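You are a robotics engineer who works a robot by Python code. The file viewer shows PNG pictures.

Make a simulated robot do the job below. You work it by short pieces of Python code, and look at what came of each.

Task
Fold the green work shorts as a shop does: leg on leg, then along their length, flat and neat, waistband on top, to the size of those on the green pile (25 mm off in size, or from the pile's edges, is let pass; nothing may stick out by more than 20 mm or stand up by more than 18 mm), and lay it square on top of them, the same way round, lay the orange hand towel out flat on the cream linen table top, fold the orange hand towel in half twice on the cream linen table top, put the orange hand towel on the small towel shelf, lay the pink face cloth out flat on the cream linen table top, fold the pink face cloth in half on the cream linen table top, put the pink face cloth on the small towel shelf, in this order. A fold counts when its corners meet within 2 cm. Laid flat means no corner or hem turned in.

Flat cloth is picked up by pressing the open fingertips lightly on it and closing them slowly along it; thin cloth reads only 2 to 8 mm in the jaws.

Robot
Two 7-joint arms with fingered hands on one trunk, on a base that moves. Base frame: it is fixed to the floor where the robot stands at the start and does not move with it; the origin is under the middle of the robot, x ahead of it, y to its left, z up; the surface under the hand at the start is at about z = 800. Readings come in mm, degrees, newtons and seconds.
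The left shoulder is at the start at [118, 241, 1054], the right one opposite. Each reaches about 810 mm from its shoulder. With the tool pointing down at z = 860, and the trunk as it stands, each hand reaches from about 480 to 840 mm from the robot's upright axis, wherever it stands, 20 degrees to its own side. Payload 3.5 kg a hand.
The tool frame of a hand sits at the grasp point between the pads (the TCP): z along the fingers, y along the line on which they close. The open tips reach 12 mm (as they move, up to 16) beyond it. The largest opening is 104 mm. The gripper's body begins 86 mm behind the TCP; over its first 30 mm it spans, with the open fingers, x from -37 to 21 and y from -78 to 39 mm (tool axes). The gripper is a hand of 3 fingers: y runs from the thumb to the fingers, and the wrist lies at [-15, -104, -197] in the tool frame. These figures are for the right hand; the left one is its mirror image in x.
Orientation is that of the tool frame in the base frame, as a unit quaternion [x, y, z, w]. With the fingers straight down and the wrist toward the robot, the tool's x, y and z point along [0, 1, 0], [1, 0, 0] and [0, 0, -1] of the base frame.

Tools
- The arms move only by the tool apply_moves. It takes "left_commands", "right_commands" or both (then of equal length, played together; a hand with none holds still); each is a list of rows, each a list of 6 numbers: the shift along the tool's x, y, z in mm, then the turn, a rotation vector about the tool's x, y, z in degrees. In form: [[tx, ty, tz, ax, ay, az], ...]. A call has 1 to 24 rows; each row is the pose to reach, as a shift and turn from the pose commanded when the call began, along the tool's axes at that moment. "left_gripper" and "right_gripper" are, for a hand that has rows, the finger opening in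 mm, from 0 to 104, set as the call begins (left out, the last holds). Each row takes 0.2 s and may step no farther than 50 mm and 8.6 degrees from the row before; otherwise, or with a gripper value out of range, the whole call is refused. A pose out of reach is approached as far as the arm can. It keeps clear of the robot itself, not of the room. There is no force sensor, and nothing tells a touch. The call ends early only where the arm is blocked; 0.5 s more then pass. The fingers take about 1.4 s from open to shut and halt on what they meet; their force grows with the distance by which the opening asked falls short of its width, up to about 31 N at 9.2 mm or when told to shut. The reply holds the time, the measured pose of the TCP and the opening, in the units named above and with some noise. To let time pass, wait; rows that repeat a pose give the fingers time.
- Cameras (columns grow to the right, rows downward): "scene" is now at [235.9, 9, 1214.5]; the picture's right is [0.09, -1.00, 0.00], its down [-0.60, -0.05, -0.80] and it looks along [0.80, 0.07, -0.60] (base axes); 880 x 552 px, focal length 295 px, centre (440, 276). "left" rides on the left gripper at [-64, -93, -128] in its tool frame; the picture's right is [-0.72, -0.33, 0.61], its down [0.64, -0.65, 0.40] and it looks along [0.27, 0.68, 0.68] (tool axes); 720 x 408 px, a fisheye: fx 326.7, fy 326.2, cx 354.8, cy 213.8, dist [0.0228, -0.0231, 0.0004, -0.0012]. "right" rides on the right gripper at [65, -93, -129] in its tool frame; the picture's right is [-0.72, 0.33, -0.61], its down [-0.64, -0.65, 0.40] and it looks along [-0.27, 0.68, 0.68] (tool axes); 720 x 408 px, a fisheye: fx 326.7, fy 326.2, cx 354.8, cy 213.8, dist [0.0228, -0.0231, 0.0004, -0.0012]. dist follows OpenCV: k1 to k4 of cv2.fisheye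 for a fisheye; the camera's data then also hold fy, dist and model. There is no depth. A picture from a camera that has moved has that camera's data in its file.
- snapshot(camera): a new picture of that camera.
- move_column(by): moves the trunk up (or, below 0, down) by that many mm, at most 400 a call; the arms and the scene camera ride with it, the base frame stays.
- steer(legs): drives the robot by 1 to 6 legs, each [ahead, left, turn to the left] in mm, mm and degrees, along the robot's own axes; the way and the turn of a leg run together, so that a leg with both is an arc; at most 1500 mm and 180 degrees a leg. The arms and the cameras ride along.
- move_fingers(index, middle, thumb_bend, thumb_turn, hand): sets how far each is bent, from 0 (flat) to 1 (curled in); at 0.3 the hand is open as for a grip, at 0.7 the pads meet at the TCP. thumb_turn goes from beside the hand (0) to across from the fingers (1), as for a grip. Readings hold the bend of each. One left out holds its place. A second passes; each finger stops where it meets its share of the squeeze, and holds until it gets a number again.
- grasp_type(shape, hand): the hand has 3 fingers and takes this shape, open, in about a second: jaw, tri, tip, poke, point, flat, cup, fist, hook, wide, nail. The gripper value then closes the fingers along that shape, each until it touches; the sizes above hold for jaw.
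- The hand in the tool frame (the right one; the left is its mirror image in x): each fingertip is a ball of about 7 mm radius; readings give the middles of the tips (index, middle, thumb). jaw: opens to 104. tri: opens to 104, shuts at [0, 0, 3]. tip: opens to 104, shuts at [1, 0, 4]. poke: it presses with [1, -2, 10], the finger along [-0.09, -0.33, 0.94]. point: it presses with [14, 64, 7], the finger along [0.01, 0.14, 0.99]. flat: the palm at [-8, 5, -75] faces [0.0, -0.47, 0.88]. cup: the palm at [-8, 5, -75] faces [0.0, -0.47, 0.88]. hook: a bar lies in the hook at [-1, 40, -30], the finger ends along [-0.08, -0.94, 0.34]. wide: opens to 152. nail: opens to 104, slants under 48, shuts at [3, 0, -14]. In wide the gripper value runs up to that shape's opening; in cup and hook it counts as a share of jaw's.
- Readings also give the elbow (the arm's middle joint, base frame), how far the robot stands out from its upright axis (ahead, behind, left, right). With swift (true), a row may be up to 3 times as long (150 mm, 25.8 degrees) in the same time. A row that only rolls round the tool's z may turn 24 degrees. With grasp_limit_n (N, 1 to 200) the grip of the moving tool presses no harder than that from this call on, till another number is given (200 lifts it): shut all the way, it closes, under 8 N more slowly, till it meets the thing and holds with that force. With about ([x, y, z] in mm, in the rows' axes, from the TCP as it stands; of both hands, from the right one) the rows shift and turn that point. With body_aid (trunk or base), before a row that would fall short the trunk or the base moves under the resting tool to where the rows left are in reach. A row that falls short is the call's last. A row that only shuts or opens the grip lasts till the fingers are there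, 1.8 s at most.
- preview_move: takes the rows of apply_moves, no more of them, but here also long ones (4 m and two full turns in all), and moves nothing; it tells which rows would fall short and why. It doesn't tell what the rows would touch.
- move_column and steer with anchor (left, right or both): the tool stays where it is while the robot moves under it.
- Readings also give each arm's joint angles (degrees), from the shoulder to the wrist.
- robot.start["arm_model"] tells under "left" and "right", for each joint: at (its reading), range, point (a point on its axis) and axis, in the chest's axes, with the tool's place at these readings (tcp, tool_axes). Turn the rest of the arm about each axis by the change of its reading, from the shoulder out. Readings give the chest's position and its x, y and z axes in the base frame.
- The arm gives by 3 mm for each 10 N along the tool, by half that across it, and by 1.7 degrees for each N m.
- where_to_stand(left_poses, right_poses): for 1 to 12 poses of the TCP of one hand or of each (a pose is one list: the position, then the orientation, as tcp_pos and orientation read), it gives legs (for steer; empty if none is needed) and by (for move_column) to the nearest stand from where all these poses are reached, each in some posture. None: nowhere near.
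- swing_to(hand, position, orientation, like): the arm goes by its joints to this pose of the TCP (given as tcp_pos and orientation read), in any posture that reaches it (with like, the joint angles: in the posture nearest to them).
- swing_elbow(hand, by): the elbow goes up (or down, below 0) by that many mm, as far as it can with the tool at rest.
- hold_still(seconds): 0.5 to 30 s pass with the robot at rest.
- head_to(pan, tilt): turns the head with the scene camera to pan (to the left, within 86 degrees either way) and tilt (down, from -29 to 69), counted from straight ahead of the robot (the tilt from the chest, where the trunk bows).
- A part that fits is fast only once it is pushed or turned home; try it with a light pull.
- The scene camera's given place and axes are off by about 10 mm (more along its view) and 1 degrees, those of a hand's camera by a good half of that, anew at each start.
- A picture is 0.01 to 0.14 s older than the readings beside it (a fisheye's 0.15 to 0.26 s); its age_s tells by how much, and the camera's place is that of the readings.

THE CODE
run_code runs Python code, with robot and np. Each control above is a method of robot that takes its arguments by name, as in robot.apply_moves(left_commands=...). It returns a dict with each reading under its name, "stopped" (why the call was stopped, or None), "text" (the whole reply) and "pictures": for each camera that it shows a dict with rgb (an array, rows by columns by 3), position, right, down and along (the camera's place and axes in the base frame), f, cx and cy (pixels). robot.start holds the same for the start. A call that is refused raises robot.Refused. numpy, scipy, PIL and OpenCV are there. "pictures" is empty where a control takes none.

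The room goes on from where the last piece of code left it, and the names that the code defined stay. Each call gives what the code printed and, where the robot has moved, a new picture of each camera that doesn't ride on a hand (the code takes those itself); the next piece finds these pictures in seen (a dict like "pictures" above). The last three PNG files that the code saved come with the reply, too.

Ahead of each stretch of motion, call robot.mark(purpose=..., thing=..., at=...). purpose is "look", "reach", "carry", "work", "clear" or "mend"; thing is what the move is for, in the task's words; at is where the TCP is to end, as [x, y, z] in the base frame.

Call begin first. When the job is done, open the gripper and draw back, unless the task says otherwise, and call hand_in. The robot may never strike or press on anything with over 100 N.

Request:
begin()

```text
The code runs in /workdir/runs/start0.
time_s: 0.0
left_tcp_pos: [501.9, 240.5, 1345.6]
left_orientation: [0.707, 0.707, 0.0, 0.0]
left_opening: 103.5
left_shape: jaw
left_bend: [0.3, 0.3, 0.3, 0.97]
left_fingertips: [[-5.8, 58.6, 3.1], [11.3, 59.7, 3.4], [0.4, -59.4, 2.2]]
left_joint angles: [162.9, 20.9, -80.2, 40.8, 89.8, -115.1, 21.6]
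left_elbow: [273.0, 321.0, 1301.0]
right_tcp_pos: [468.2, -250.1, 1357.9]
right_orientation: [0.706, 0.708, 0.001, 0.0]
right_opening: 103.5
right_shape: jaw
right_bend: [0.3, 0.3, 0.3, 0.97]
right_fingertips: [[6.4, 57.9, 2.6], [-11.1, 58.5, 3.9], [0.0, -59.4, 2.2]]
right_joint angles: [169.6, 23.9, -89.3, 44.5, -80.4, 115.2, -157.1]
right_elbow: [245.0, -336.0, 1311.0]
trunk travel left (down, up): [-153.0, 601.0]
robot x, y, heading: [-1.1, 1.6, -0.2]
stands out: [580.0, 240.0, 390.0, 400.0]
chest position: [98.7, 0.0, 1059.1]
chest axes: [[0.9616, 0.0, -0.2743], [0.0, 1.0, 0.0], [0.2743, 0.0, 0.9616]]
head pan, tilt: [5.2, 36.7]
at 0 s; pictures: scene
```

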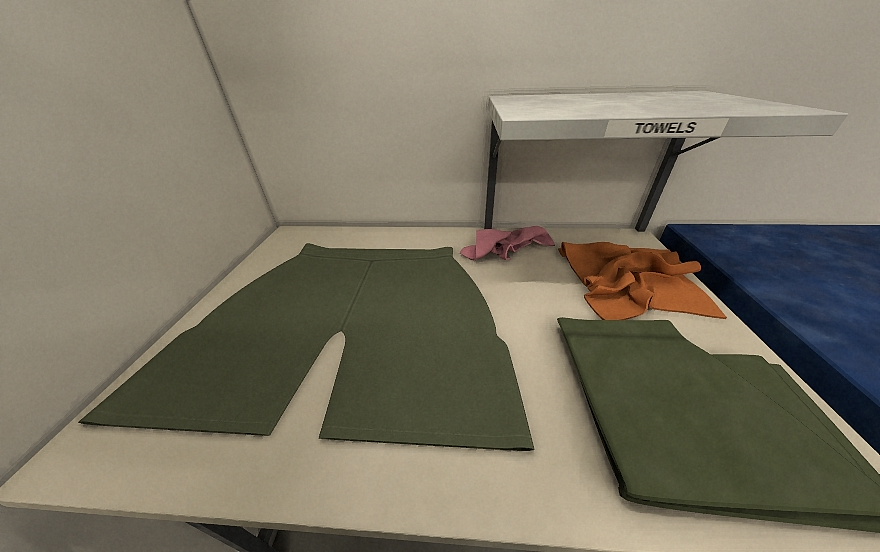

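```python
import numpy as np, json, cv2
from PIL import Image
for k,v in robot.start.items():
    if k not in ('pictures',): print(k, v if k!='text' else '')
p=robot.start['pictures']
for k in p: print(k,{a:b for a,b in p[k].items() if a!='rgb'})
for c in ['scene','left','right']:
    r=robot.snapshot(camera=c)
    q=r['pictures'][c]
    print(c,{a:b for a,b in q.items() if a!='rgb'})
    im=Image.fromarray(q['rgb']); im.resize((im.width*2,im.height*2),Image.LANCZOS).save(f'{c}.png')
print([m for m in dir(robot) if not m.startswith('_')])
```

```text
stopped None
text 
time_s 0.0
left_tcp_pos [501.9, 240.5, 1345.6]
left_orientation [0.707, 0.707, 0.0, 0.0]
left_opening 103.5
left_shape jaw
left_bend [0.3, 0.3, 0.3, 0.97]
left_fingertips [[-5.8, 58.6, 3.1], [11.3, 59.7, 3.4], [0.4, -59.4, 2.2]]
left_joint angles [162.9, 20.9, -80.2, 40.8, 89.8, -115.1, 21.6]
left_elbow [273.0, 321.0, 1301.0]
right_tcp_pos [468.2, -250.1, 1357.9]
right_orientation [0.706, 0.708, 0.001, 0.0]
right_opening 103.5
right_shape jaw
right_bend [0.3, 0.3, 0.3, 0.97]
right_fingertips [[6.4, 57.9, 2.6], [-11.1, 58.5, 3.9], [0.0, -59.4, 2.2]]
right_joint angles [169.6, 23.9, -89.3, 44.5, -80.4, 115.2, -157.1]
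right_elbow [245.0, -336.0, 1311.0]
trunk travel left (down, up) [-153.0, 601.0]
robot x, y, heading [-1.1, 1.6, -0.2]
stands out [580.0, 240.0, 390.0, 400.0]
chest position [98.7, 0.0, 1059.1]
chest axes [[0.9616, 0.0, -0.2743], [0.0, 1.0, 0.0], [0.2743, 0.0, 0.9616]]
head pan, tilt [5.2, 36.7]
arm_model {'left': {'at': [162.91, 20.86, -80.2, 40.82, 89.79, -115.14, 21.56], 'range': [[-66.0, 170.0], [-23.0, 147.0], [-147.0, 147.0], [2.0, 144.0], [-164.0, 164.0], [-115.0, 115.0], [-172.0, 172.0]], 'point': [[20.0, 173.5, 0.0], [20.0, 240.5, 0.0], [44.8, 272.7, 80.8], [101.1, 321.4, 280.5], [122.6, 318.5, 371.5], [154.5, 255.6, 547.2], [198.4, 255.6, 514.0]], 'axis': [[0.0, -1.0, 0.0], [-0.9559, 0.0, 0.2938], [-0.2746, -0.356, -0.8932], [0.9597, -0.1591, -0.2316], [-0.1688, 0.3325, -0.9279], [-0.2212, -0.9302, -0.2931], [-0.7978, -0.0003, 0.6029]], 'slides': [False, False, False, False, False, False, False], 'tcp': [309.1, 240.5, 386.2], 'tool_axes': [[-0.0005, 1.0, -0.0002], [0.9617, 0.0005, 0.2743], [0.2743, 0.0, -0.9617]]}, 'right': {'at': [169.58, 23.91, -89.29, 44.46, -80.4, 115.17, -157.15], 'range': [[-66.0, 170.0], [-23.0, 147.0], [-147.0, 147.0], [2.0, 144.0], [-164.0, 164.0], [-115.0, 115.0], [-172.0, 172.0]], 'point': [[20.0, -173.5, 0.0], [20.0, -240.5, 0.0], [35.0, -277.2, 81.4], [71.6, -336.5, 282.7], [88.1, -332.1, 374.7], [118.5, -265.6, 549.4], [162.5, -265.5, 516.3]], 'axis': [[0.0, -1.0, 0.0], [0.9835, 0.0, -0.1809], [0.1654, -0.4052, 0.8991], [-0.9843, -0.0113, 0.176], [0.1609, 0.3511, 0.9224], [-0.2354, 0.9213, -0.3096], [0.7991, 0.0022, -0.6012]], 'slides': [False, False, False, False, False, False, False], 'tcp': [273.4, -250.1, 388.7], 'tool_axes': [[-0.0021, 1.0, 0.0008], [0.9611, 0.0018, 0.2764], [0.2764, 0.0014, -0.9611]]}}
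scene {'position': array([ 235.9,    9. , 1214.5]), 'right': array([ 0.0906, -0.9959,  0.    ]), 'down': array([-0.5958, -0.0542, -0.8013]), 'along': array([ 0.798 ,  0.0726, -0.5983]), 'f': 294.9, 'cx': 440.0, 'cy': 276.0, 'age_s': 0.041}
right {'position': array([ 375.1, -185. , 1487.5]), 'right': array([ 0.3269, -0.7193,  0.613 ]), 'down': array([-0.6501, -0.6419, -0.4067]), 'along': array([ 0.686 , -0.2656, -0.6774]), 'f': 326.7, 'cx': 354.8, 'cy': 213.8, 'fy': 326.2, 'dist': array([ 0.0228, -0.0231,  0.0004, -0.0012]), 'model': 'fisheye', 'age_s': 0.21}
left {'position': array([ 408.5,  176.8, 1473.4]), 'right': array([-0.3259, -0.7191, -0.6138]), 'down': array([-0.6538,  0.6404, -0.4031]), 'along': array([ 0.6829,  0.2699, -0.6788]), 'f': 326.7, 'cx': 354.8, 'cy': 213.8, 'fy': 326.2, 'dist': array([ 0.0228, -0.0231,  0.0004, -0.0012]), 'model': 'fisheye', 'age_s': 0.174}
scene {'position': array([ 235.9,    9. , 1214.5]), 'right': array([ 0.0906, -0.9959,  0.    ]), 'down': array([-0.5958, -0.0542, -0.8013]), 'along': array([ 0.798 ,  0.0726, -0.5983]), 'f': 294.9, 'cx': 440.0, 'cy': 276.0, 'age_s': 0.041}
left {'position': array([ 408.5,  176.8, 1473.4]), 'right': array([-0.3259, -0.7191, -0.6138]), 'down': array([-0.6538,  0.6404, -0.4031]), 'along': array([ 0.6829,  0.2699, -0.6788]), 'f': 326.7, 'cx': 354.8, 'cy': 213.8, 'fy': 326.2, 'dist': array([ 0.0228, -0.0231,  0.0004, -0.0012]), 'model': 'fisheye', 'age_s': 0.174}
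right {'position': array([ 375.1, -185. , 1487.5]), 'right': array([ 0.3269, -0.7193,  0.613 ]), 'down': array([-0.6501, -0.6419, -0.4067]), 'along': array([ 0.686 , -0.2656, -0.6774]), 'f': 326.7, 'cx': 354.8, 'cy': 213.8, 'fy': 326.2, 'dist': array([ 0.0228, -0.0231,  0.0004, -0.0012]), 'model': 'fisheye', 'age_s': 0.21}
['Refused', 'start']
at 0 s; pictures: scene.png, left.png, right.png
```

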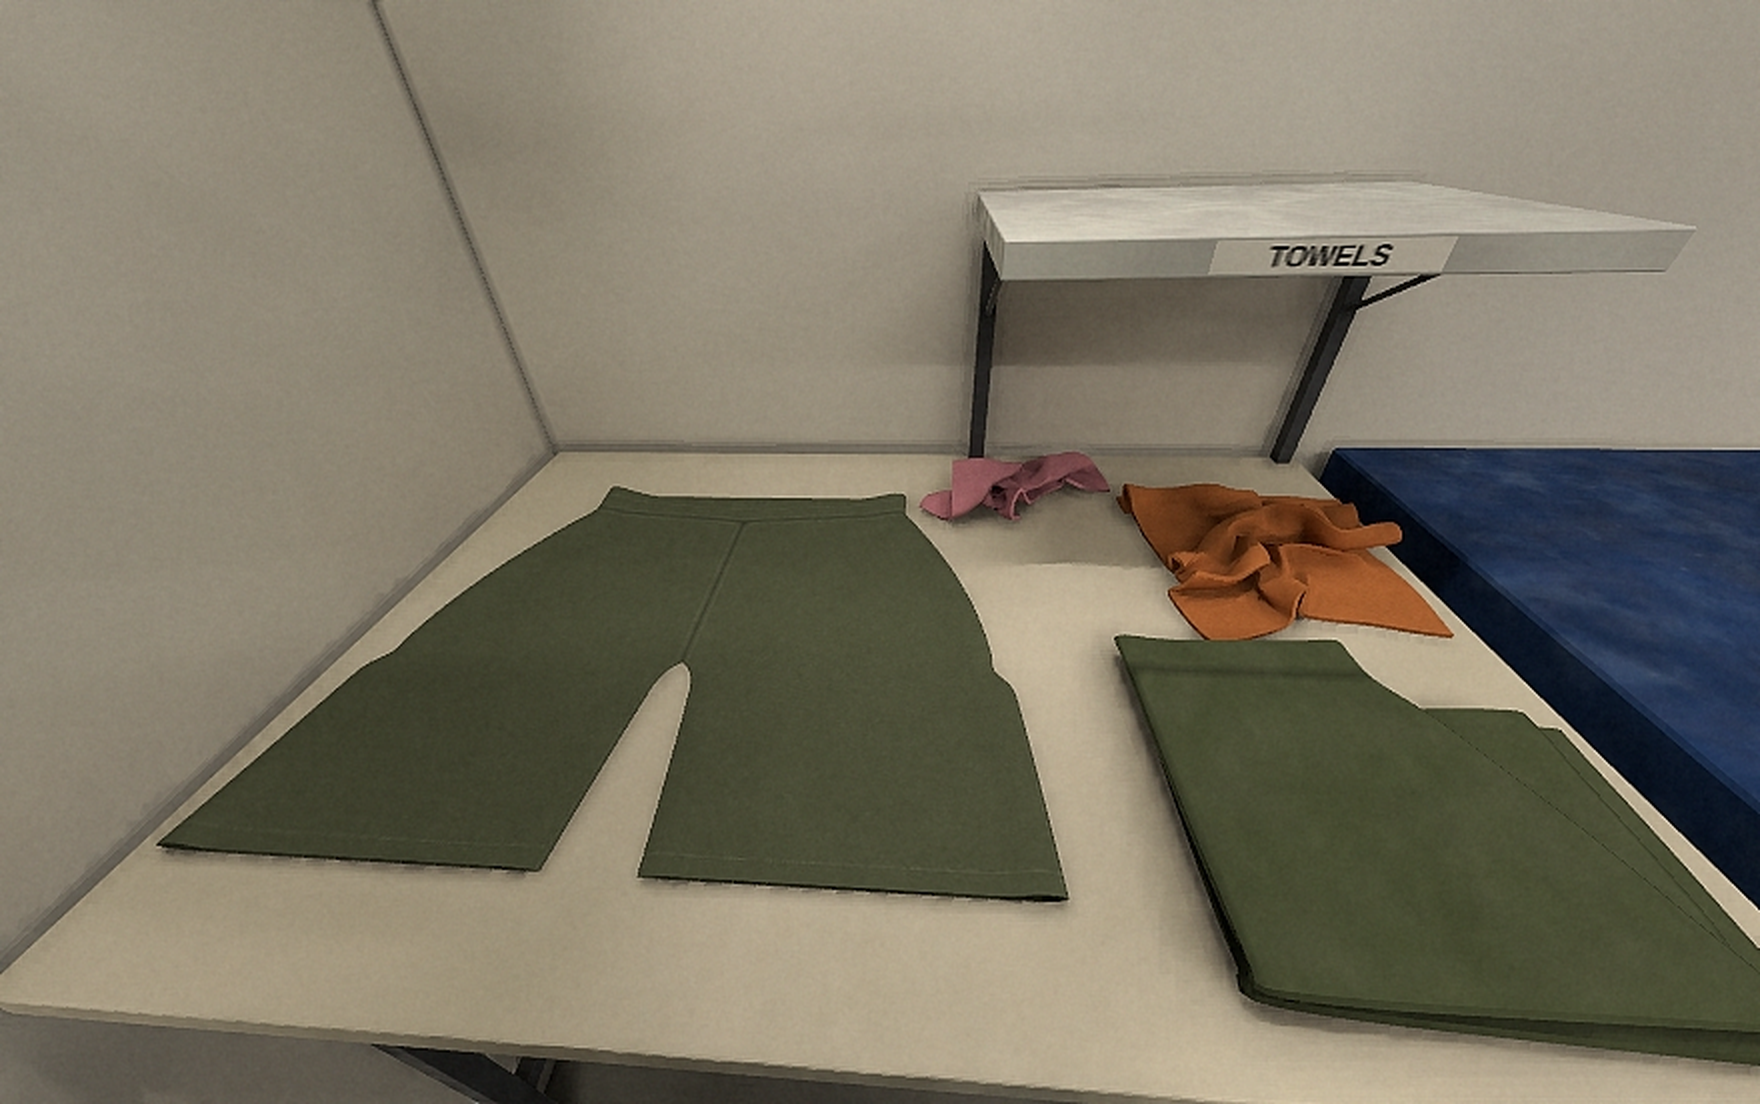

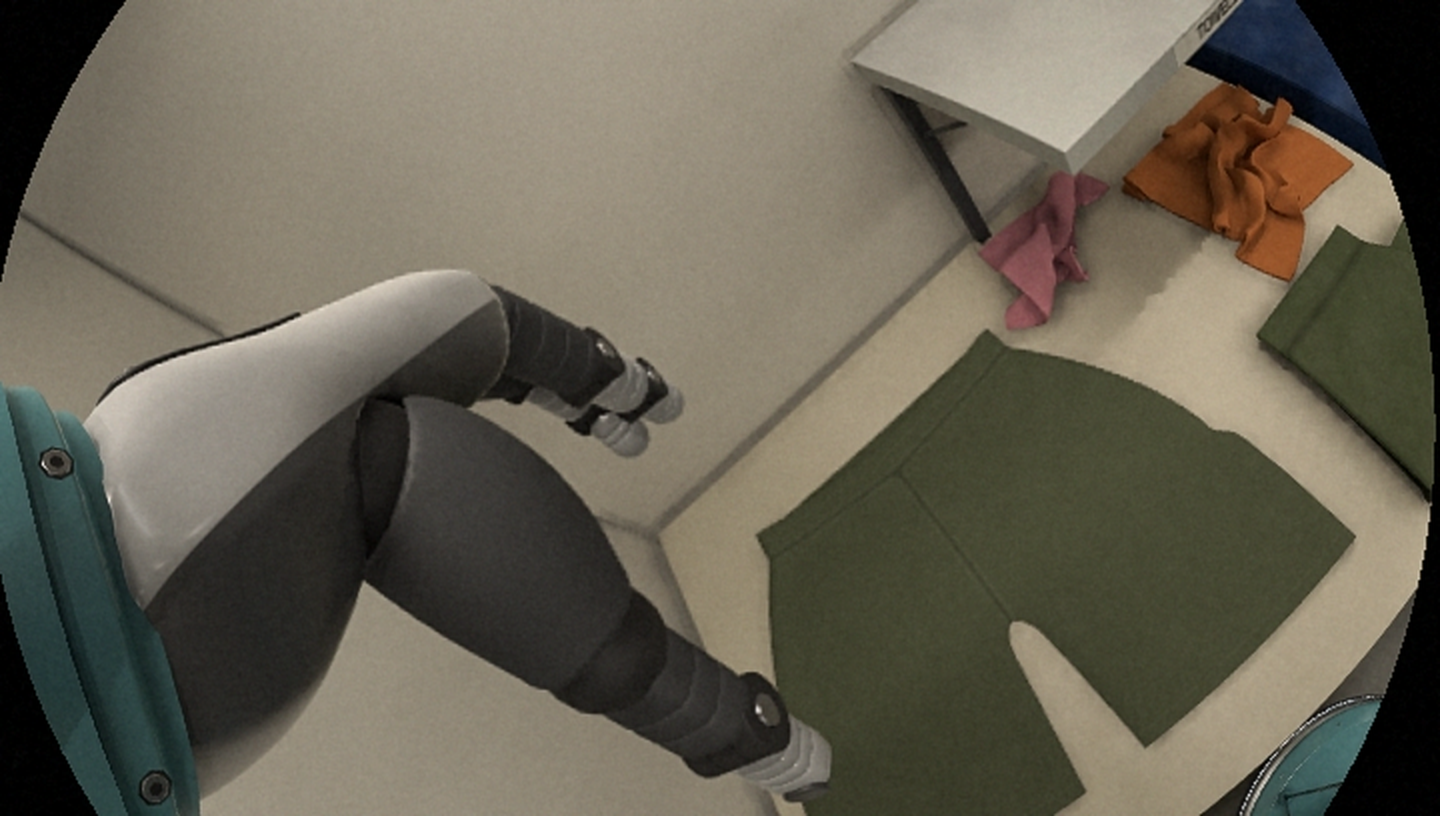

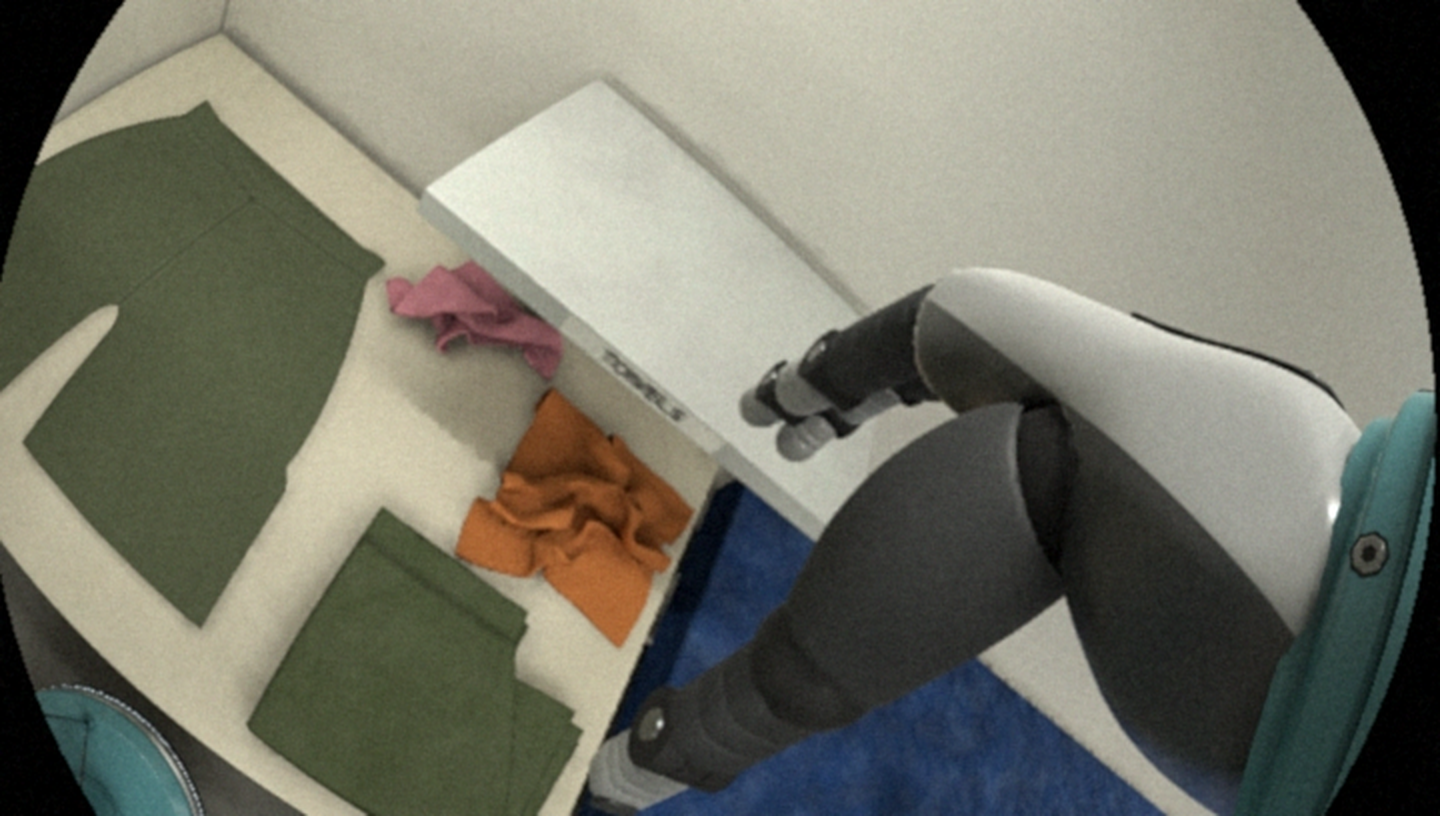

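```python
from scipy.spatial.transform import Rotation as Rot
def snap(c):
    return robot.snapshot(camera=c)['pictures'][c]
def ray(q,u,v):
    x=(u-q['cx'])/q['f']; y=(v-q['cy'])/q.get('fy',q['f'])
    if q.get('model')=='fisheye':
        td=np.hypot(x,y); k=q['dist']; t=td
        for _ in range(20):
            t=t-(t*(1+k[0]*t**2+k[1]*t**4+k[2]*t**6+k[3]*t**8)-td)/(1+3*k[0]*t**2+5*k[1]*t**4+7*k[2]*t**6+9*k[3]*t**8)
        s=np.sin(t)/max(td,1e-9); d=np.array([x*s,y*s,np.cos(t)])
    else: d=np.array([x,y,1.])
    d=d[0]*np.array(q['right'])+d[1]*np.array(q['down'])+d[2]*np.array(q['along'])
    return np.array(q['position'],float), d/np.linalg.norm(d)
def onz(q,u,v,z):
    o,d=ray(q,u,v); return o+d*(z-o[2])/d[2]
def proj(q,P):
    P=np.asarray(P,float)-q['position']
    x=P@q['right']; y=P@q['down']; z=P@q['along']
    if q.get('model')=='fisheye':
        r=np.hypot(x,y); t=np.arctan2(r,z); k=q['dist']
        td=t*(1+k[0]*t**2+k[1]*t**4+k[2]*t**6+k[3]*t**8); s=td/np.maximum(r,1e-9)
        u=q['cx']+q['f']*x*s; v=q['cy']+q['fy']*y*s
        bad=t>1.3
    else:
        u=q['cx']+q['f']*x/z; v=q['cy']+q['f']*y/z; bad=z<=1
    return np.where(bad,-1e4,u),np.where(bad,-1e4,v)
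def tri(obs):
    A=np.zeros((3,3)); b=np.zeros(3)
    rs=[ray(*o) for o in obs]
    for o,d in rs:
        M=np.eye(3)-np.outer(d,d); A+=M; b+=M@o
    p=np.linalg.solve(A,b)
    return p,[np.linalg.norm((np.eye(3)-np.outer(d,d))@(p-o)) for o,d in rs]
def top(q,z,xr=(300,1150),yr=(-650,750),s=1.0,grid=100,name=None,gain=1.0):
    xs=np.arange(xr[1],xr[0],-1/s); ys=np.arange(yr[1],yr[0],-1/s)
    Y,X=np.meshgrid(ys,xs); P=np.stack([X,Y,np.full_like(X,z)],-1)
    u,v=proj(q,P)
    im=cv2.remap(np.ascontiguousarray(q['rgb']),u.astype(np.float32),v.astype(np.float32),cv2.INTER_CUBIC)
    if gain!=1: im=np.clip(im.astype(float)*gain,0,255).astype(np.uint8)
    if grid:
        ov=im.copy()
        for x in range(int(np.ceil(xr[0]/grid)*grid),int(xr[1]),grid):
            r=int(round((xr[1]-x)*s)); cv2.line(ov,(0,r),(im.shape[1],r),(0,255,255),1); cv2.putText(im,str(x),(2,r-2),0,0.45,(255,255,0),1);cv2.putText(ov,str(x),(2,r-2),0,0.45,(255,255,0),1)
        for y in range(int(np.ceil(yr[0]/grid)*grid),int(yr[1]),grid):
            c=int(round((yr[1]-y)*s)); cv2.line(ov,(c,0),(c,im.shape[0]),(0,255,255),1); cv2.putText(im,str(y),(c+2,12),0,0.45,(255,255,0),1);cv2.putText(ov,str(y),(c+2,12),0,0.45,(255,255,0),1)
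        im=cv2.addWeighted(im,0.72,ov,0.28,0)
    if name: Image.fromarray(im).save(name)
    return im
S0,L0,R0=snap('scene'),snap('left'),snap('right')
pts={'hem R outer':[(S0,1068/2,898/2),(L0,1355/2,537/2),(R0,202/2,627/2)],
'hem R inner':[(S0,639/2,877/2),(L0,1145/2,746/2),(R0,24/2,441/2)],
'hem L inner':[(S0,540/2,870/2),(L0,1086/2,791/2)],
'waist R':[(S0,905/2,494/2),(L0,988/2,329/2),(R0,385/2,263/2)],
'waist L':[(S0,614/2,487/2),(L0,757/2,537/2),(R0,207/2,101/2)],
'crotch':[(S0,682/2,661/2),(L0,1015/2,622/2),(R0,116/2,306/2)],
'table corner':[(S0,556/2,452/2),(L0,657/2,537/2),(R0,222/2,35/2)],
'pile far left':[(S0,1116/2,636/2),(L0,1257/2,335/2),(R0,383/2,507/2)],
'pile waist R':[(S0,1339/2,642/2),(L0,1338/2,226/2),(R0,527/2,612/2)],
'pile near left':[(S0,1250/2,987/2),(R0,248/2,722/2)],
'towel corner':[(S0,1453/2,636/2),(L0,1353/2,165/2),(R0,621/2,646/2)],
'shelf FL':[(S0,1004/2,242/2),(L0,1067/2,152/2),(R0,427/2,188/2)],
'shelf BL':[(S0,978/2,192/2),(L0,853/2,63/2),(R0,598/2,80/2)],
}
for k,o in pts.items():
    p,e=tri(o); print(k,p.round(0),np.round(e,1))
top(S0,800,name='a.png',gain=1.3);top(L0,800,name='b.png',gain=1.3);top(R0,800,name='c.png',gain=1.3)
```

```text
hem R outer [415. -88. 810.] [7.3 7.6 2.8]
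hem R inner [407. 197. 795.] [6.8 7.6 2.6]
hem L inner [403. 265. 796.] [7.5 7.5]
waist R [886.  47. 817.] [11.7 12.   0.8]
waist L [879. 438. 810.] [14.2 15.8  2.4]
crotch [590. 234. 806.] [9.2 9.5 1.3]
table corner [1012.  598.  786.] [11.8 15.8  4.1]
pile far left [ 633. -159.  832.] [ 9.8 10.1  1. ]
pile waist R [ 637. -347.  839.] [10.6 10.9  1. ]
pile near left [ 371. -177.  837.] [3.3 3.3]
towel corner [ 675. -470.  821.] [13.2 12.7  3.4]
shelf FL [ 723.  -33. 1134.] [6.5 7.4 1.2]
shelf BL [1019.  -22. 1135.] [11.  12.7  2.2]
at 0 s; pictures: a.png, b.png, c.png
```

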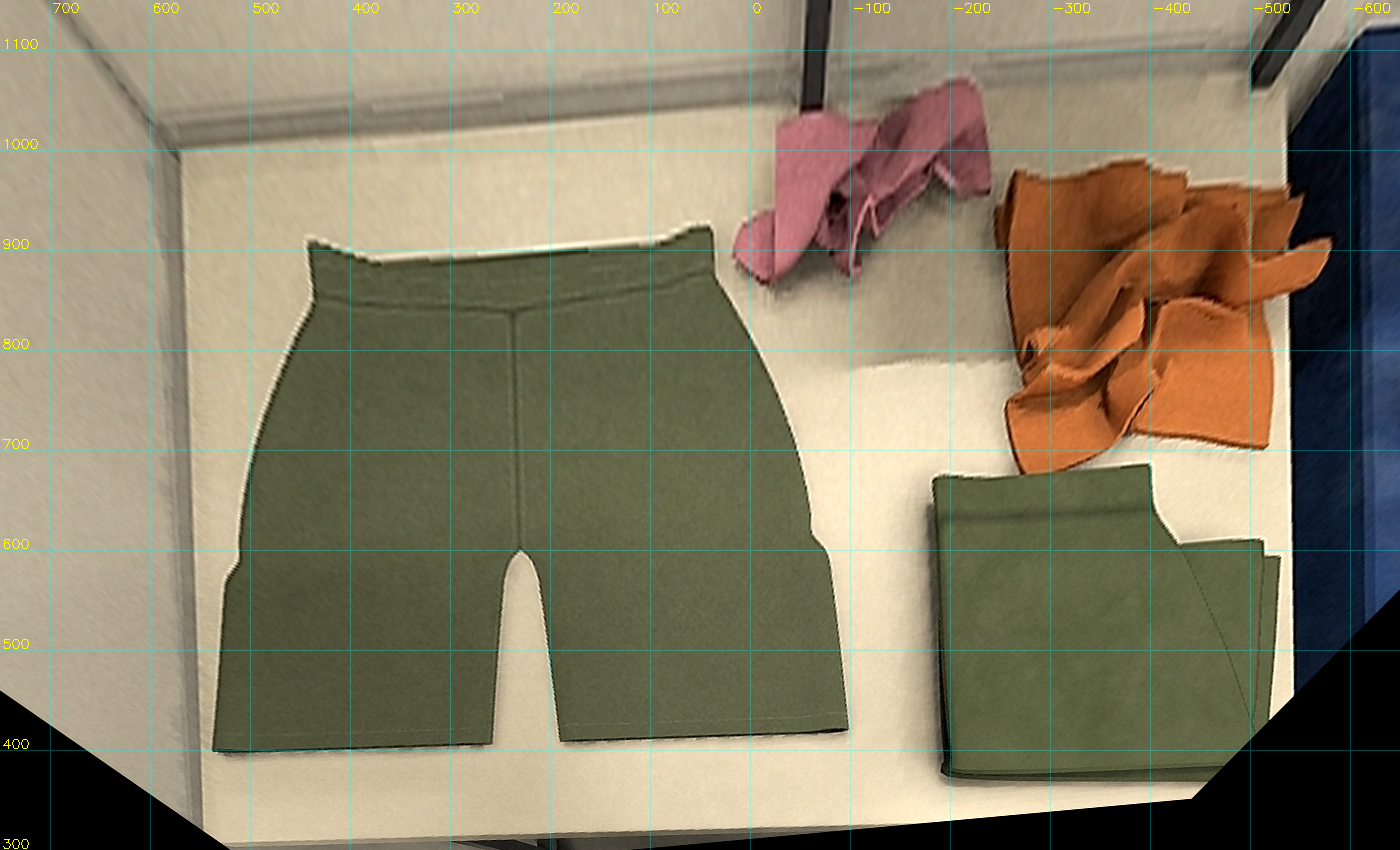

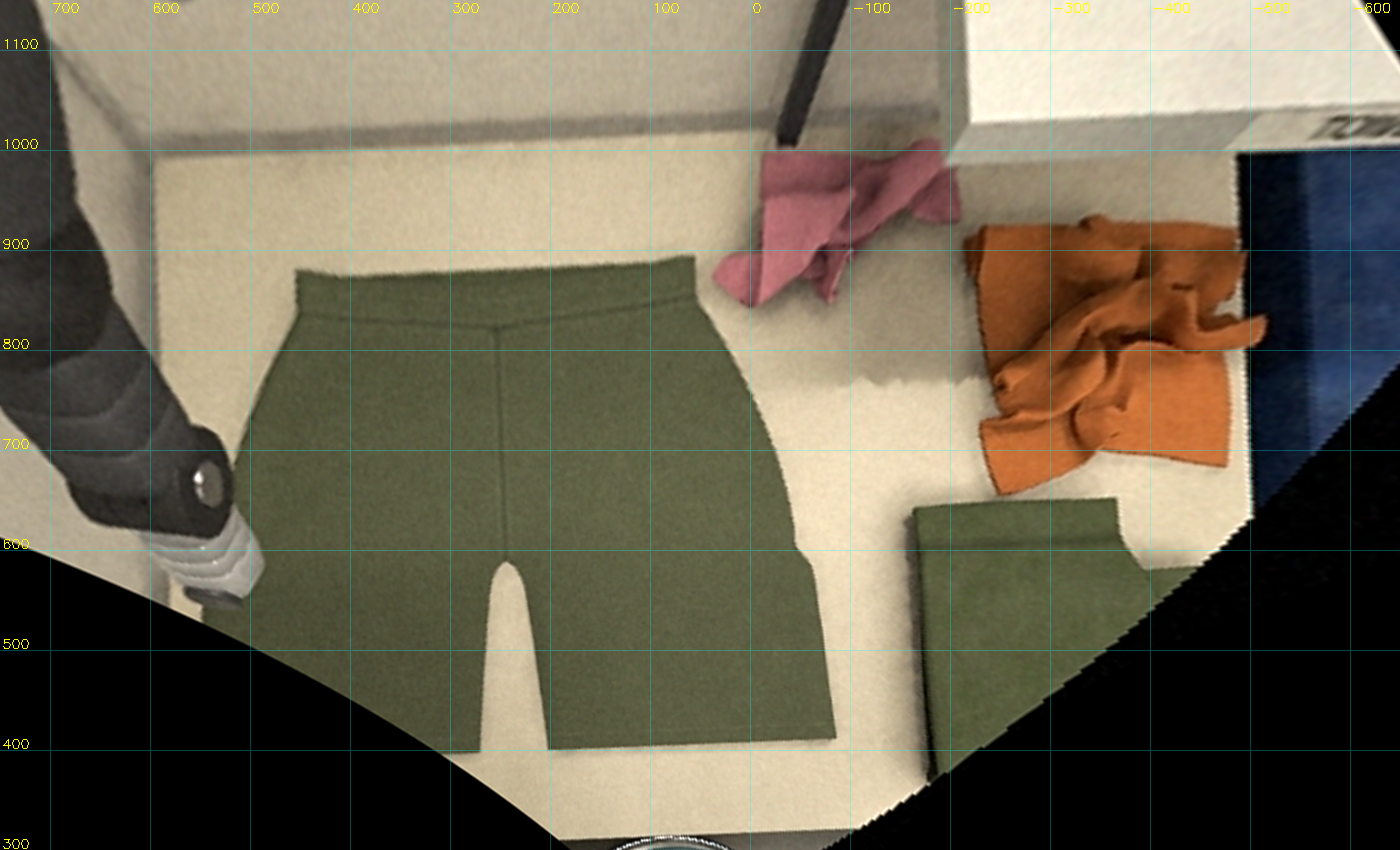

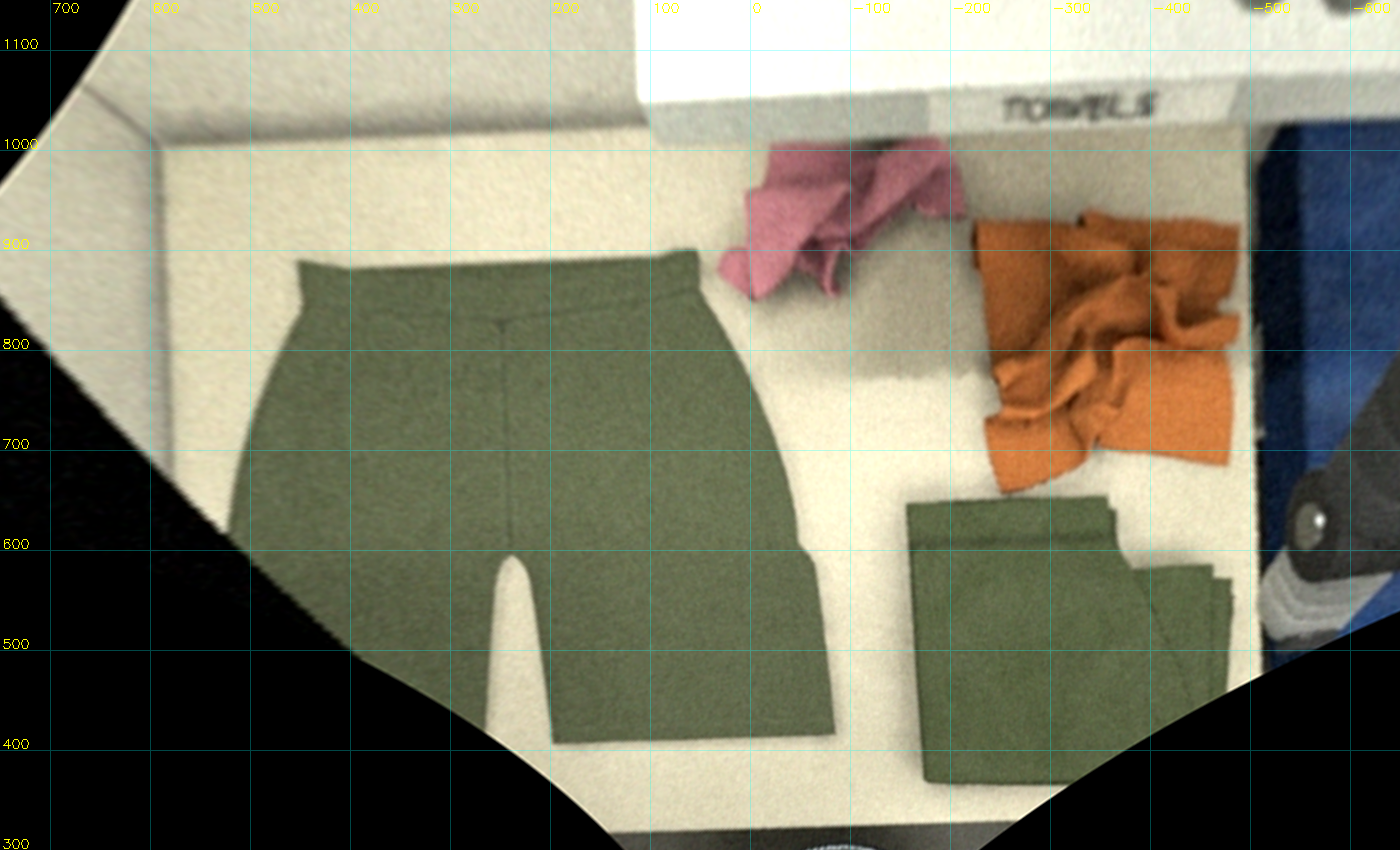

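```python
def crop(q,box,k=4,name=None,gain=1.0):
    im=Image.fromarray(np.clip(q['rgb'].astype(float)*gain,0,255).astype(np.uint8)).crop(box); im=im.resize((im.width*k,im.height*k),Image.BICUBIC)
    if name: im.save(name)
    return im
crop(S0,(520,290,880,552),4,'a.png',1.7)
crop(R0,(100,170,380,408),5,'b.png',1.5)
crop(S0,(440,210,740,330),5,'c.png',1.4)
```

```text
at 0 s; pictures: a.png, b.png, c.png
```

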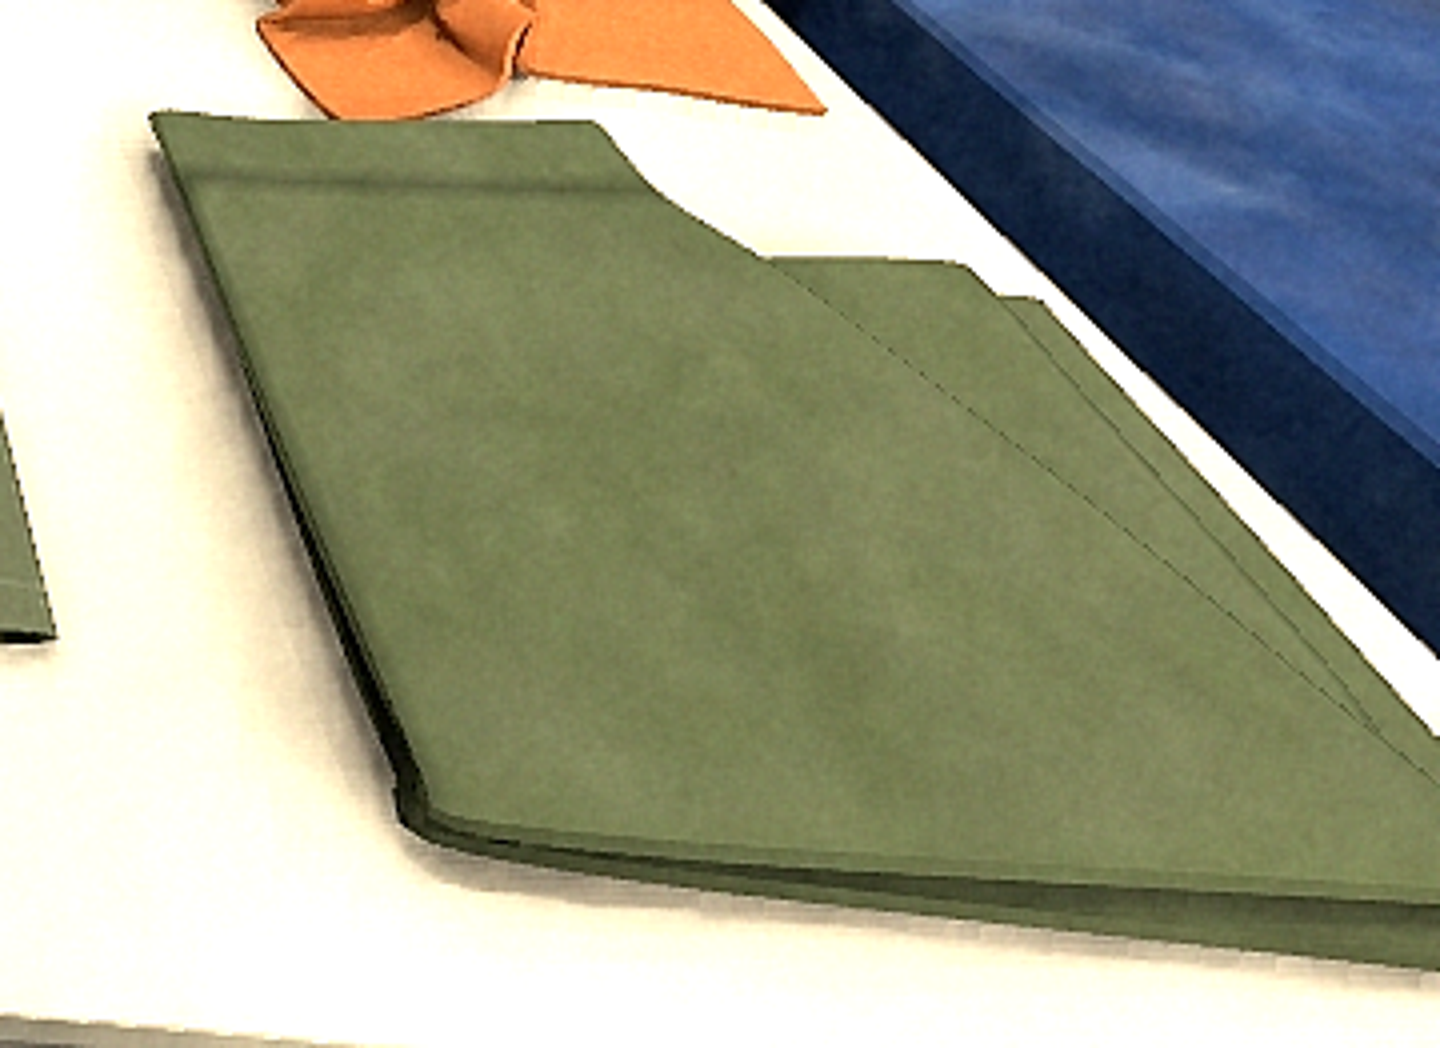

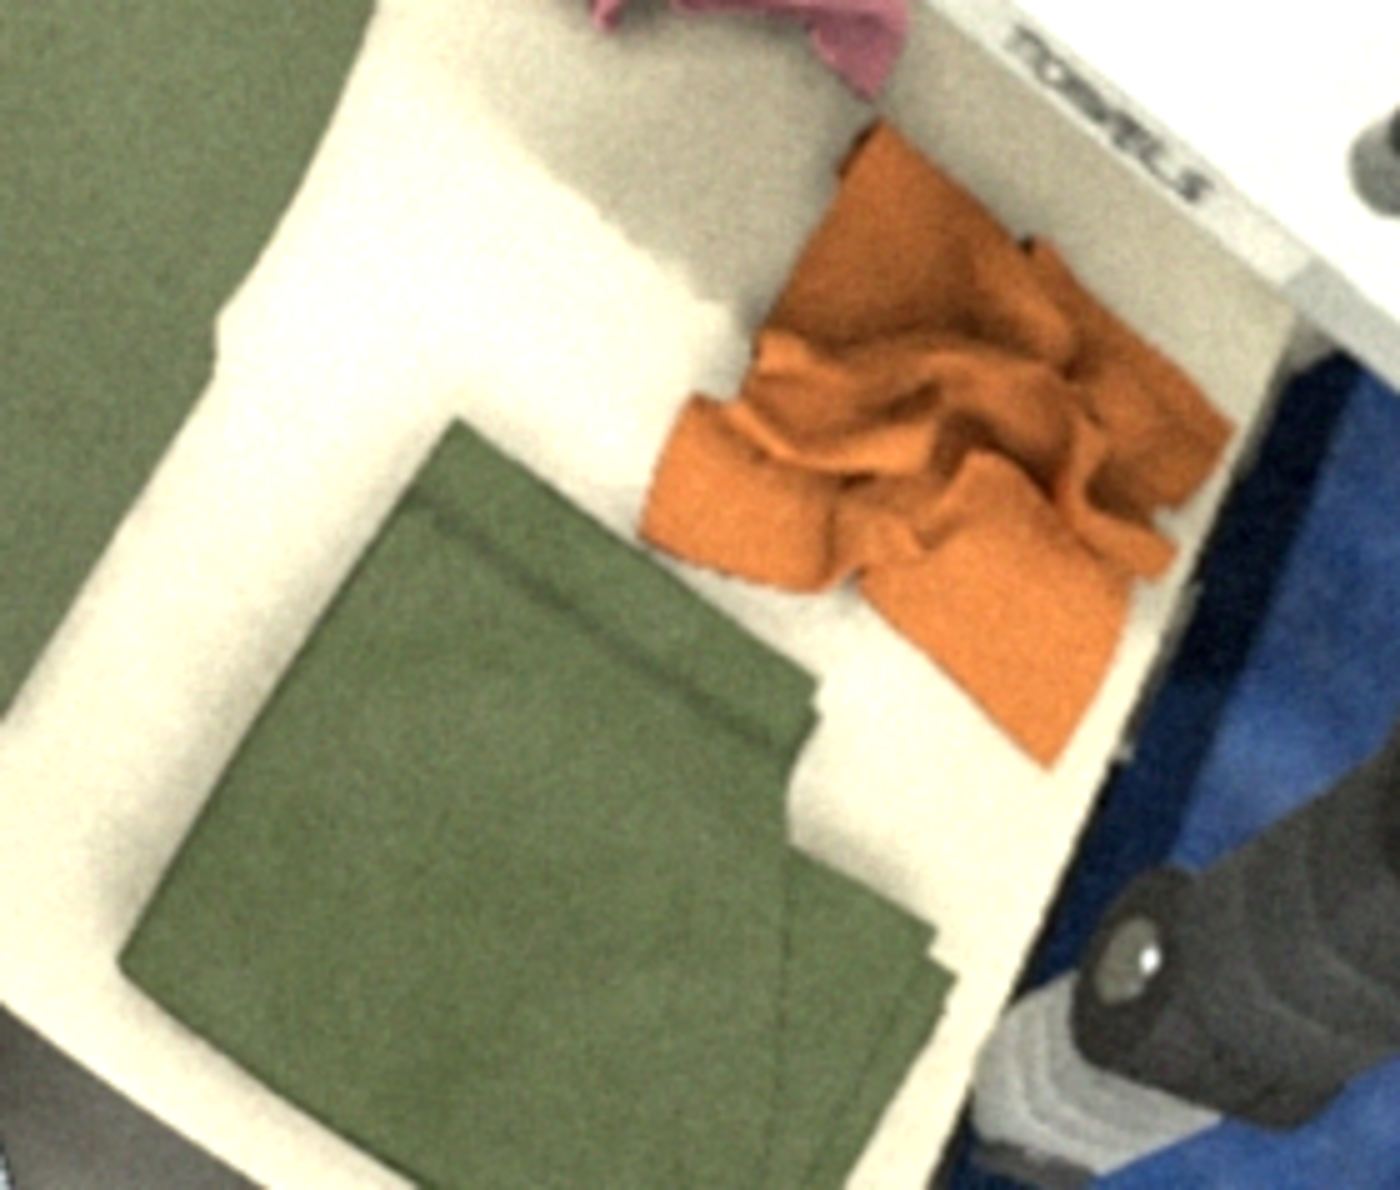

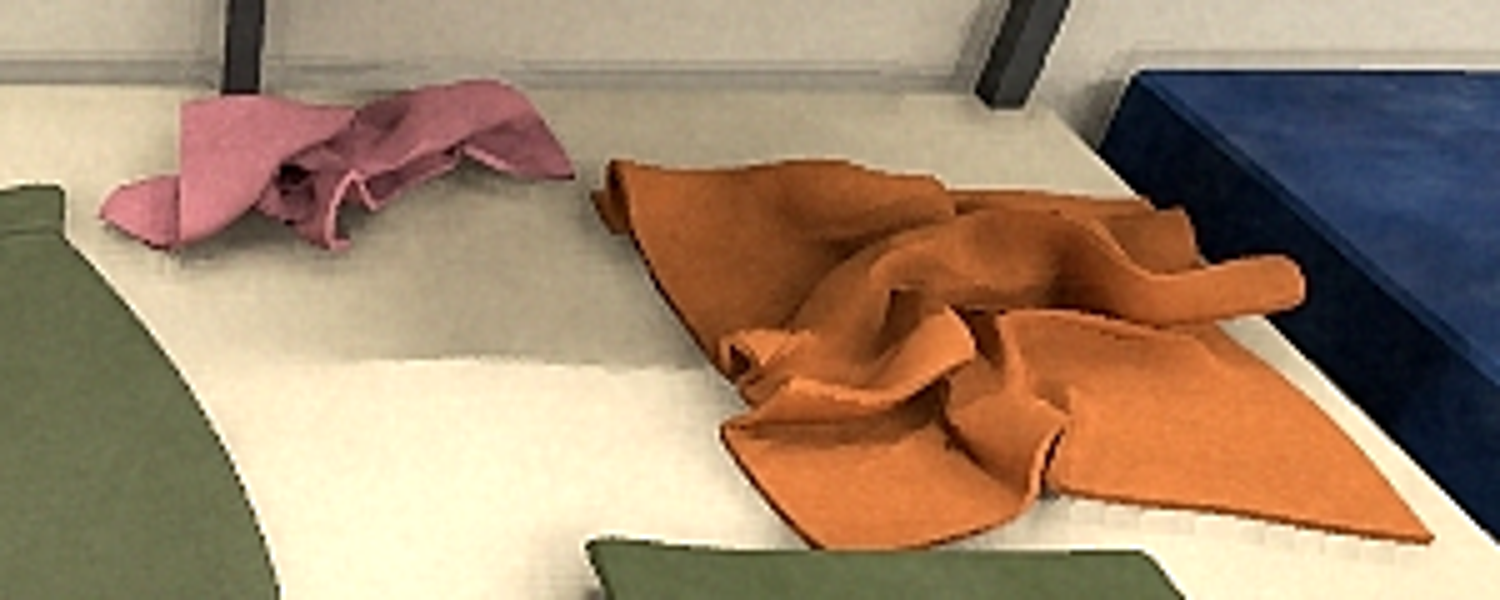

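```python
from scipy.optimize import least_squares
def corr(q,c):
    q=dict(q); M=np.stack([q['right'],q['down'],q['along']],1)
    q['position']=np.array(q['position'])+M@c[:3]
    M2=M@Rot.from_rotvec(np.radians(c[3:6])).as_matrix()
    q['right'],q['down'],q['along']=M2[:,0],M2[:,1],M2[:,2]
    return q
# zoom tiles for precise corner picking
def tiles(obs,name,r=12,k=10):
    T=[]
    for (q,u,v,lab) in obs:
        u0,v0=int(round(u))-r,int(round(v))-r
        im=Image.fromarray(q['rgb']).crop((u0,v0,u0+2*r,v0+2*r)).resize((2*r*k,2*r*k),Image.BICUBIC)
        a=np.clip(np.array(im)*1.4,0,255).astype(np.uint8)
        cv2.drawMarker(a,(int((u-u0)*k),int((v-v0)*k)),(255,0,0),cv2.MARKER_CROSS,14,1)
        cv2.putText(a,lab,(2,12),0,0.4,(0,0,255),1); T.append(a)
    n=6
    while len(T)%n: T.append(np.zeros_like(T[0]))
    Image.fromarray(np.vstack([np.hstack(T[i:i+n]) for i in range(0,len(T),n)])).save(name)
nm={id(S0):'S',id(L0):'L',id(R0):'R'}
tiles([(q,u,v,nm[id(q)]+' '+k) for k,o in pts.items() for (q,u,v) in o],'a.png',r=10,k=10)
```

```text
at 0 s; pictures: a.png
```

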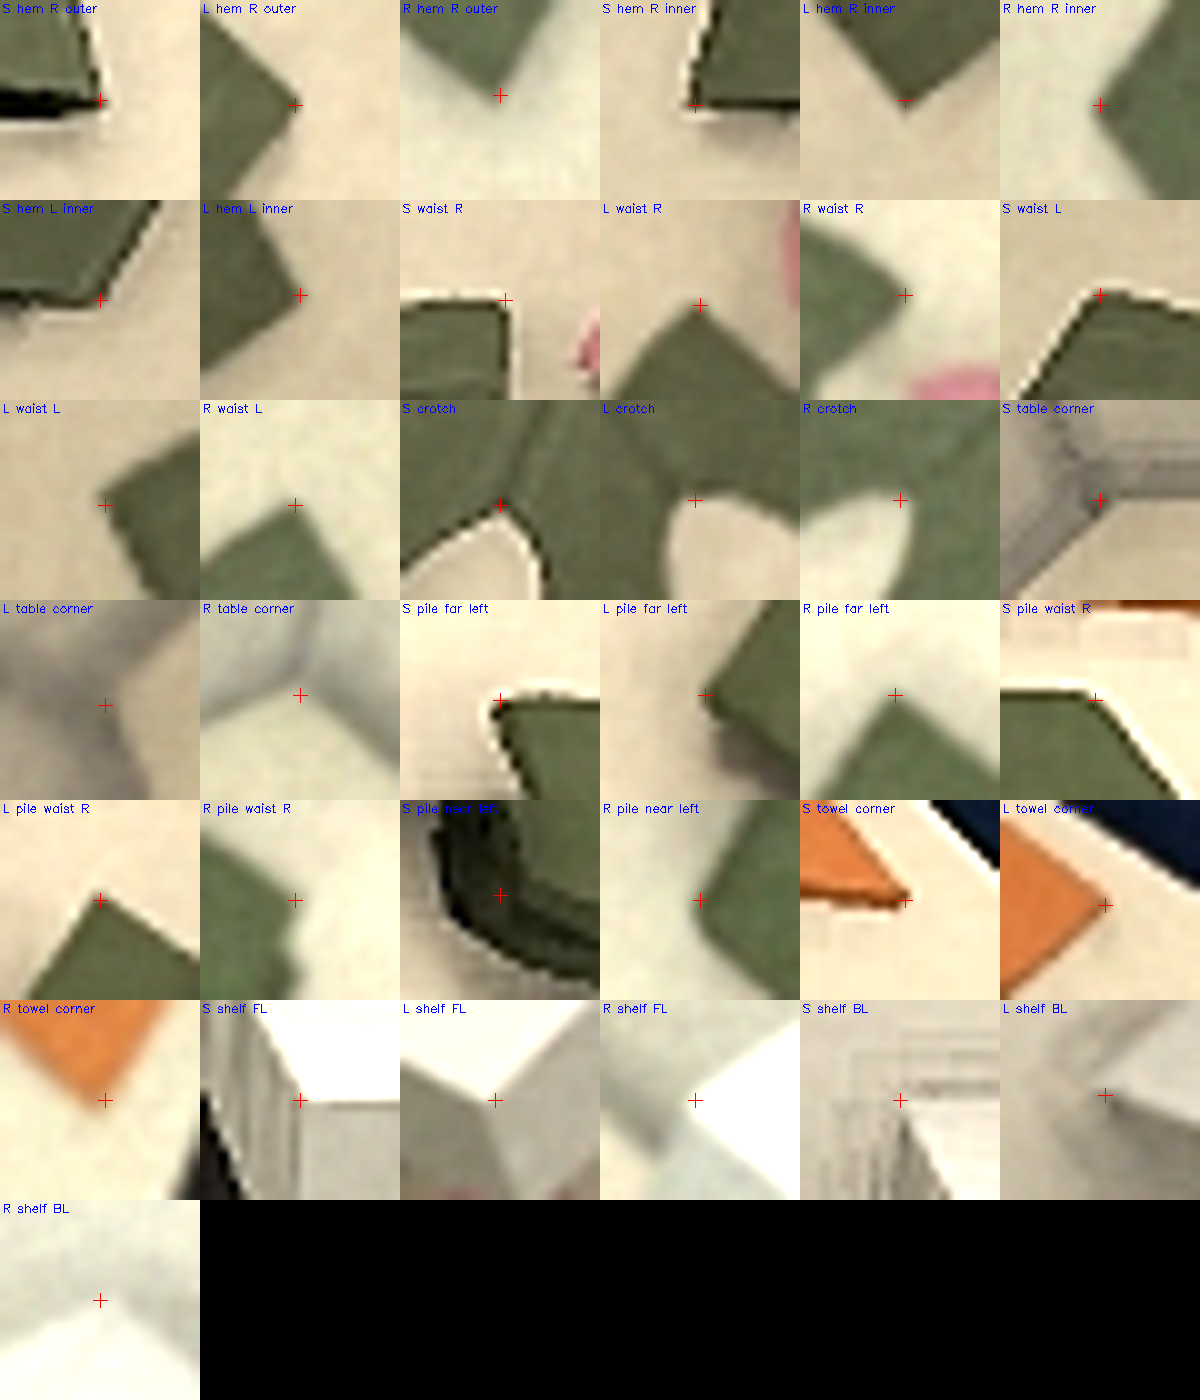

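```python
camname={id(S0):'scene',id(L0):'left',id(R0):'right'}
OBS={k:[(camname[id(q)],q,u,v) for q,u,v in o] for k,o in pts.items()}
FIX=[]   # (cam,q,u,v,P,sigma)
PL={'table corner':0,'hem R inner':4,'hem L inner':4,'crotch':4,'towel corner':3}
def BA(OBS,PL,FIX=[],zt_prior=(800,10),verbose=True):
    keys=list(OBS); P0=np.array([tri([(q,u,v) for _,q,u,v in OBS[k]])[0] for k in keys])
    ci={'scene':0,'left':1,'right':2}
    def f(x):
        C=x[:18].reshape(3,6); zt=x[18]; P=x[19:].reshape(-1,3); r=[]
        r+=list(C[0]/np.array([6,6,10,.7,.7,.7])); r+=list(C[1]/np.array([3.5,3.5,5,.4,.4,.4])); r+=list(C[2]/np.array([3.5,3.5,5,.4,.4,.4]))
        r.append((zt-zt_prior[0])/zt_prior[1])
        for k,p in zip(keys,P):
            for c,q,u,v in OBS[k]:
                a,b=proj(corr(q,C[ci[c]]),p); r+=[(a-u)/0.6,(b-v)/0.6]
            if k in PL: r.append((p[2]-zt-PL[k])/2)
        for c,q,u,v,p,s in FIX:
            a,b=proj(corr(q,C[ci[c]]),p); r+=[(a-u)/s,(b-v)/s]
        return np.array(r,float)
    s=least_squares(f,np.r_[np.zeros(18),800,P0.ravel()],loss='soft_l1')
    C=s.x[:18].reshape(3,6)
    if verbose:
        print(C.round(2),'zt',s.x[18].round(1),'cost',s.cost)
        for k,p in zip(keys,s.x[19:].reshape(-1,3)): print(k,p.round(0))
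    return dict(scene=C[0],left=C[1],right=C[2]),s.x[18]
CAL,ZT=BA(OBS,PL)
def shot(c):
    q=snap(c); r=corr(q,CAL[c]); r['raw']=q; r['cam']=c; return r
Sc,Lc,Rc=corr(S0,CAL['scene']),corr(L0,CAL['left']),corr(R0,CAL['right'])
top(Sc,ZT+3,name='a.png',gain=1.3);top(Rc,838,xr=(300,750),yr=(-560,-100),s=2,grid=50,name='b.png',gain=1.3);top(Sc,838,xr=(300,750),yr=(-560,-100),s=2,grid=50,name='c.png',gain=1.5)
```

```text
[[-0.84 -0.4   2.69 -0.6  -1.46  0.67]
 [-0.07 -0.48 -0.24  0.31 -0.05  0.17]
 [-0.28  0.47 -0.5   0.15 -0.56  0.01]] zt 799.7 cost 14.170302768272157
hem R outer [413. -82. 808.]
hem R inner [403. 201. 802.]
hem L inner [400. 270. 803.]
waist R [885.  55. 813.]
waist L [873. 445. 814.]
crotch [587. 241. 807.]
table corner [995. 598. 799.]
pile far left [ 632. -152.  827.]
pile waist R [ 639. -343.  828.]
pile near left [ 370. -170.  823.]
towel corner [ 681. -471.  804.]
shelf FL [ 723.  -28. 1130.]
shelf BL [1022.  -17. 1130.]
at 0 s; pictures: a.png, b.png, c.png
```

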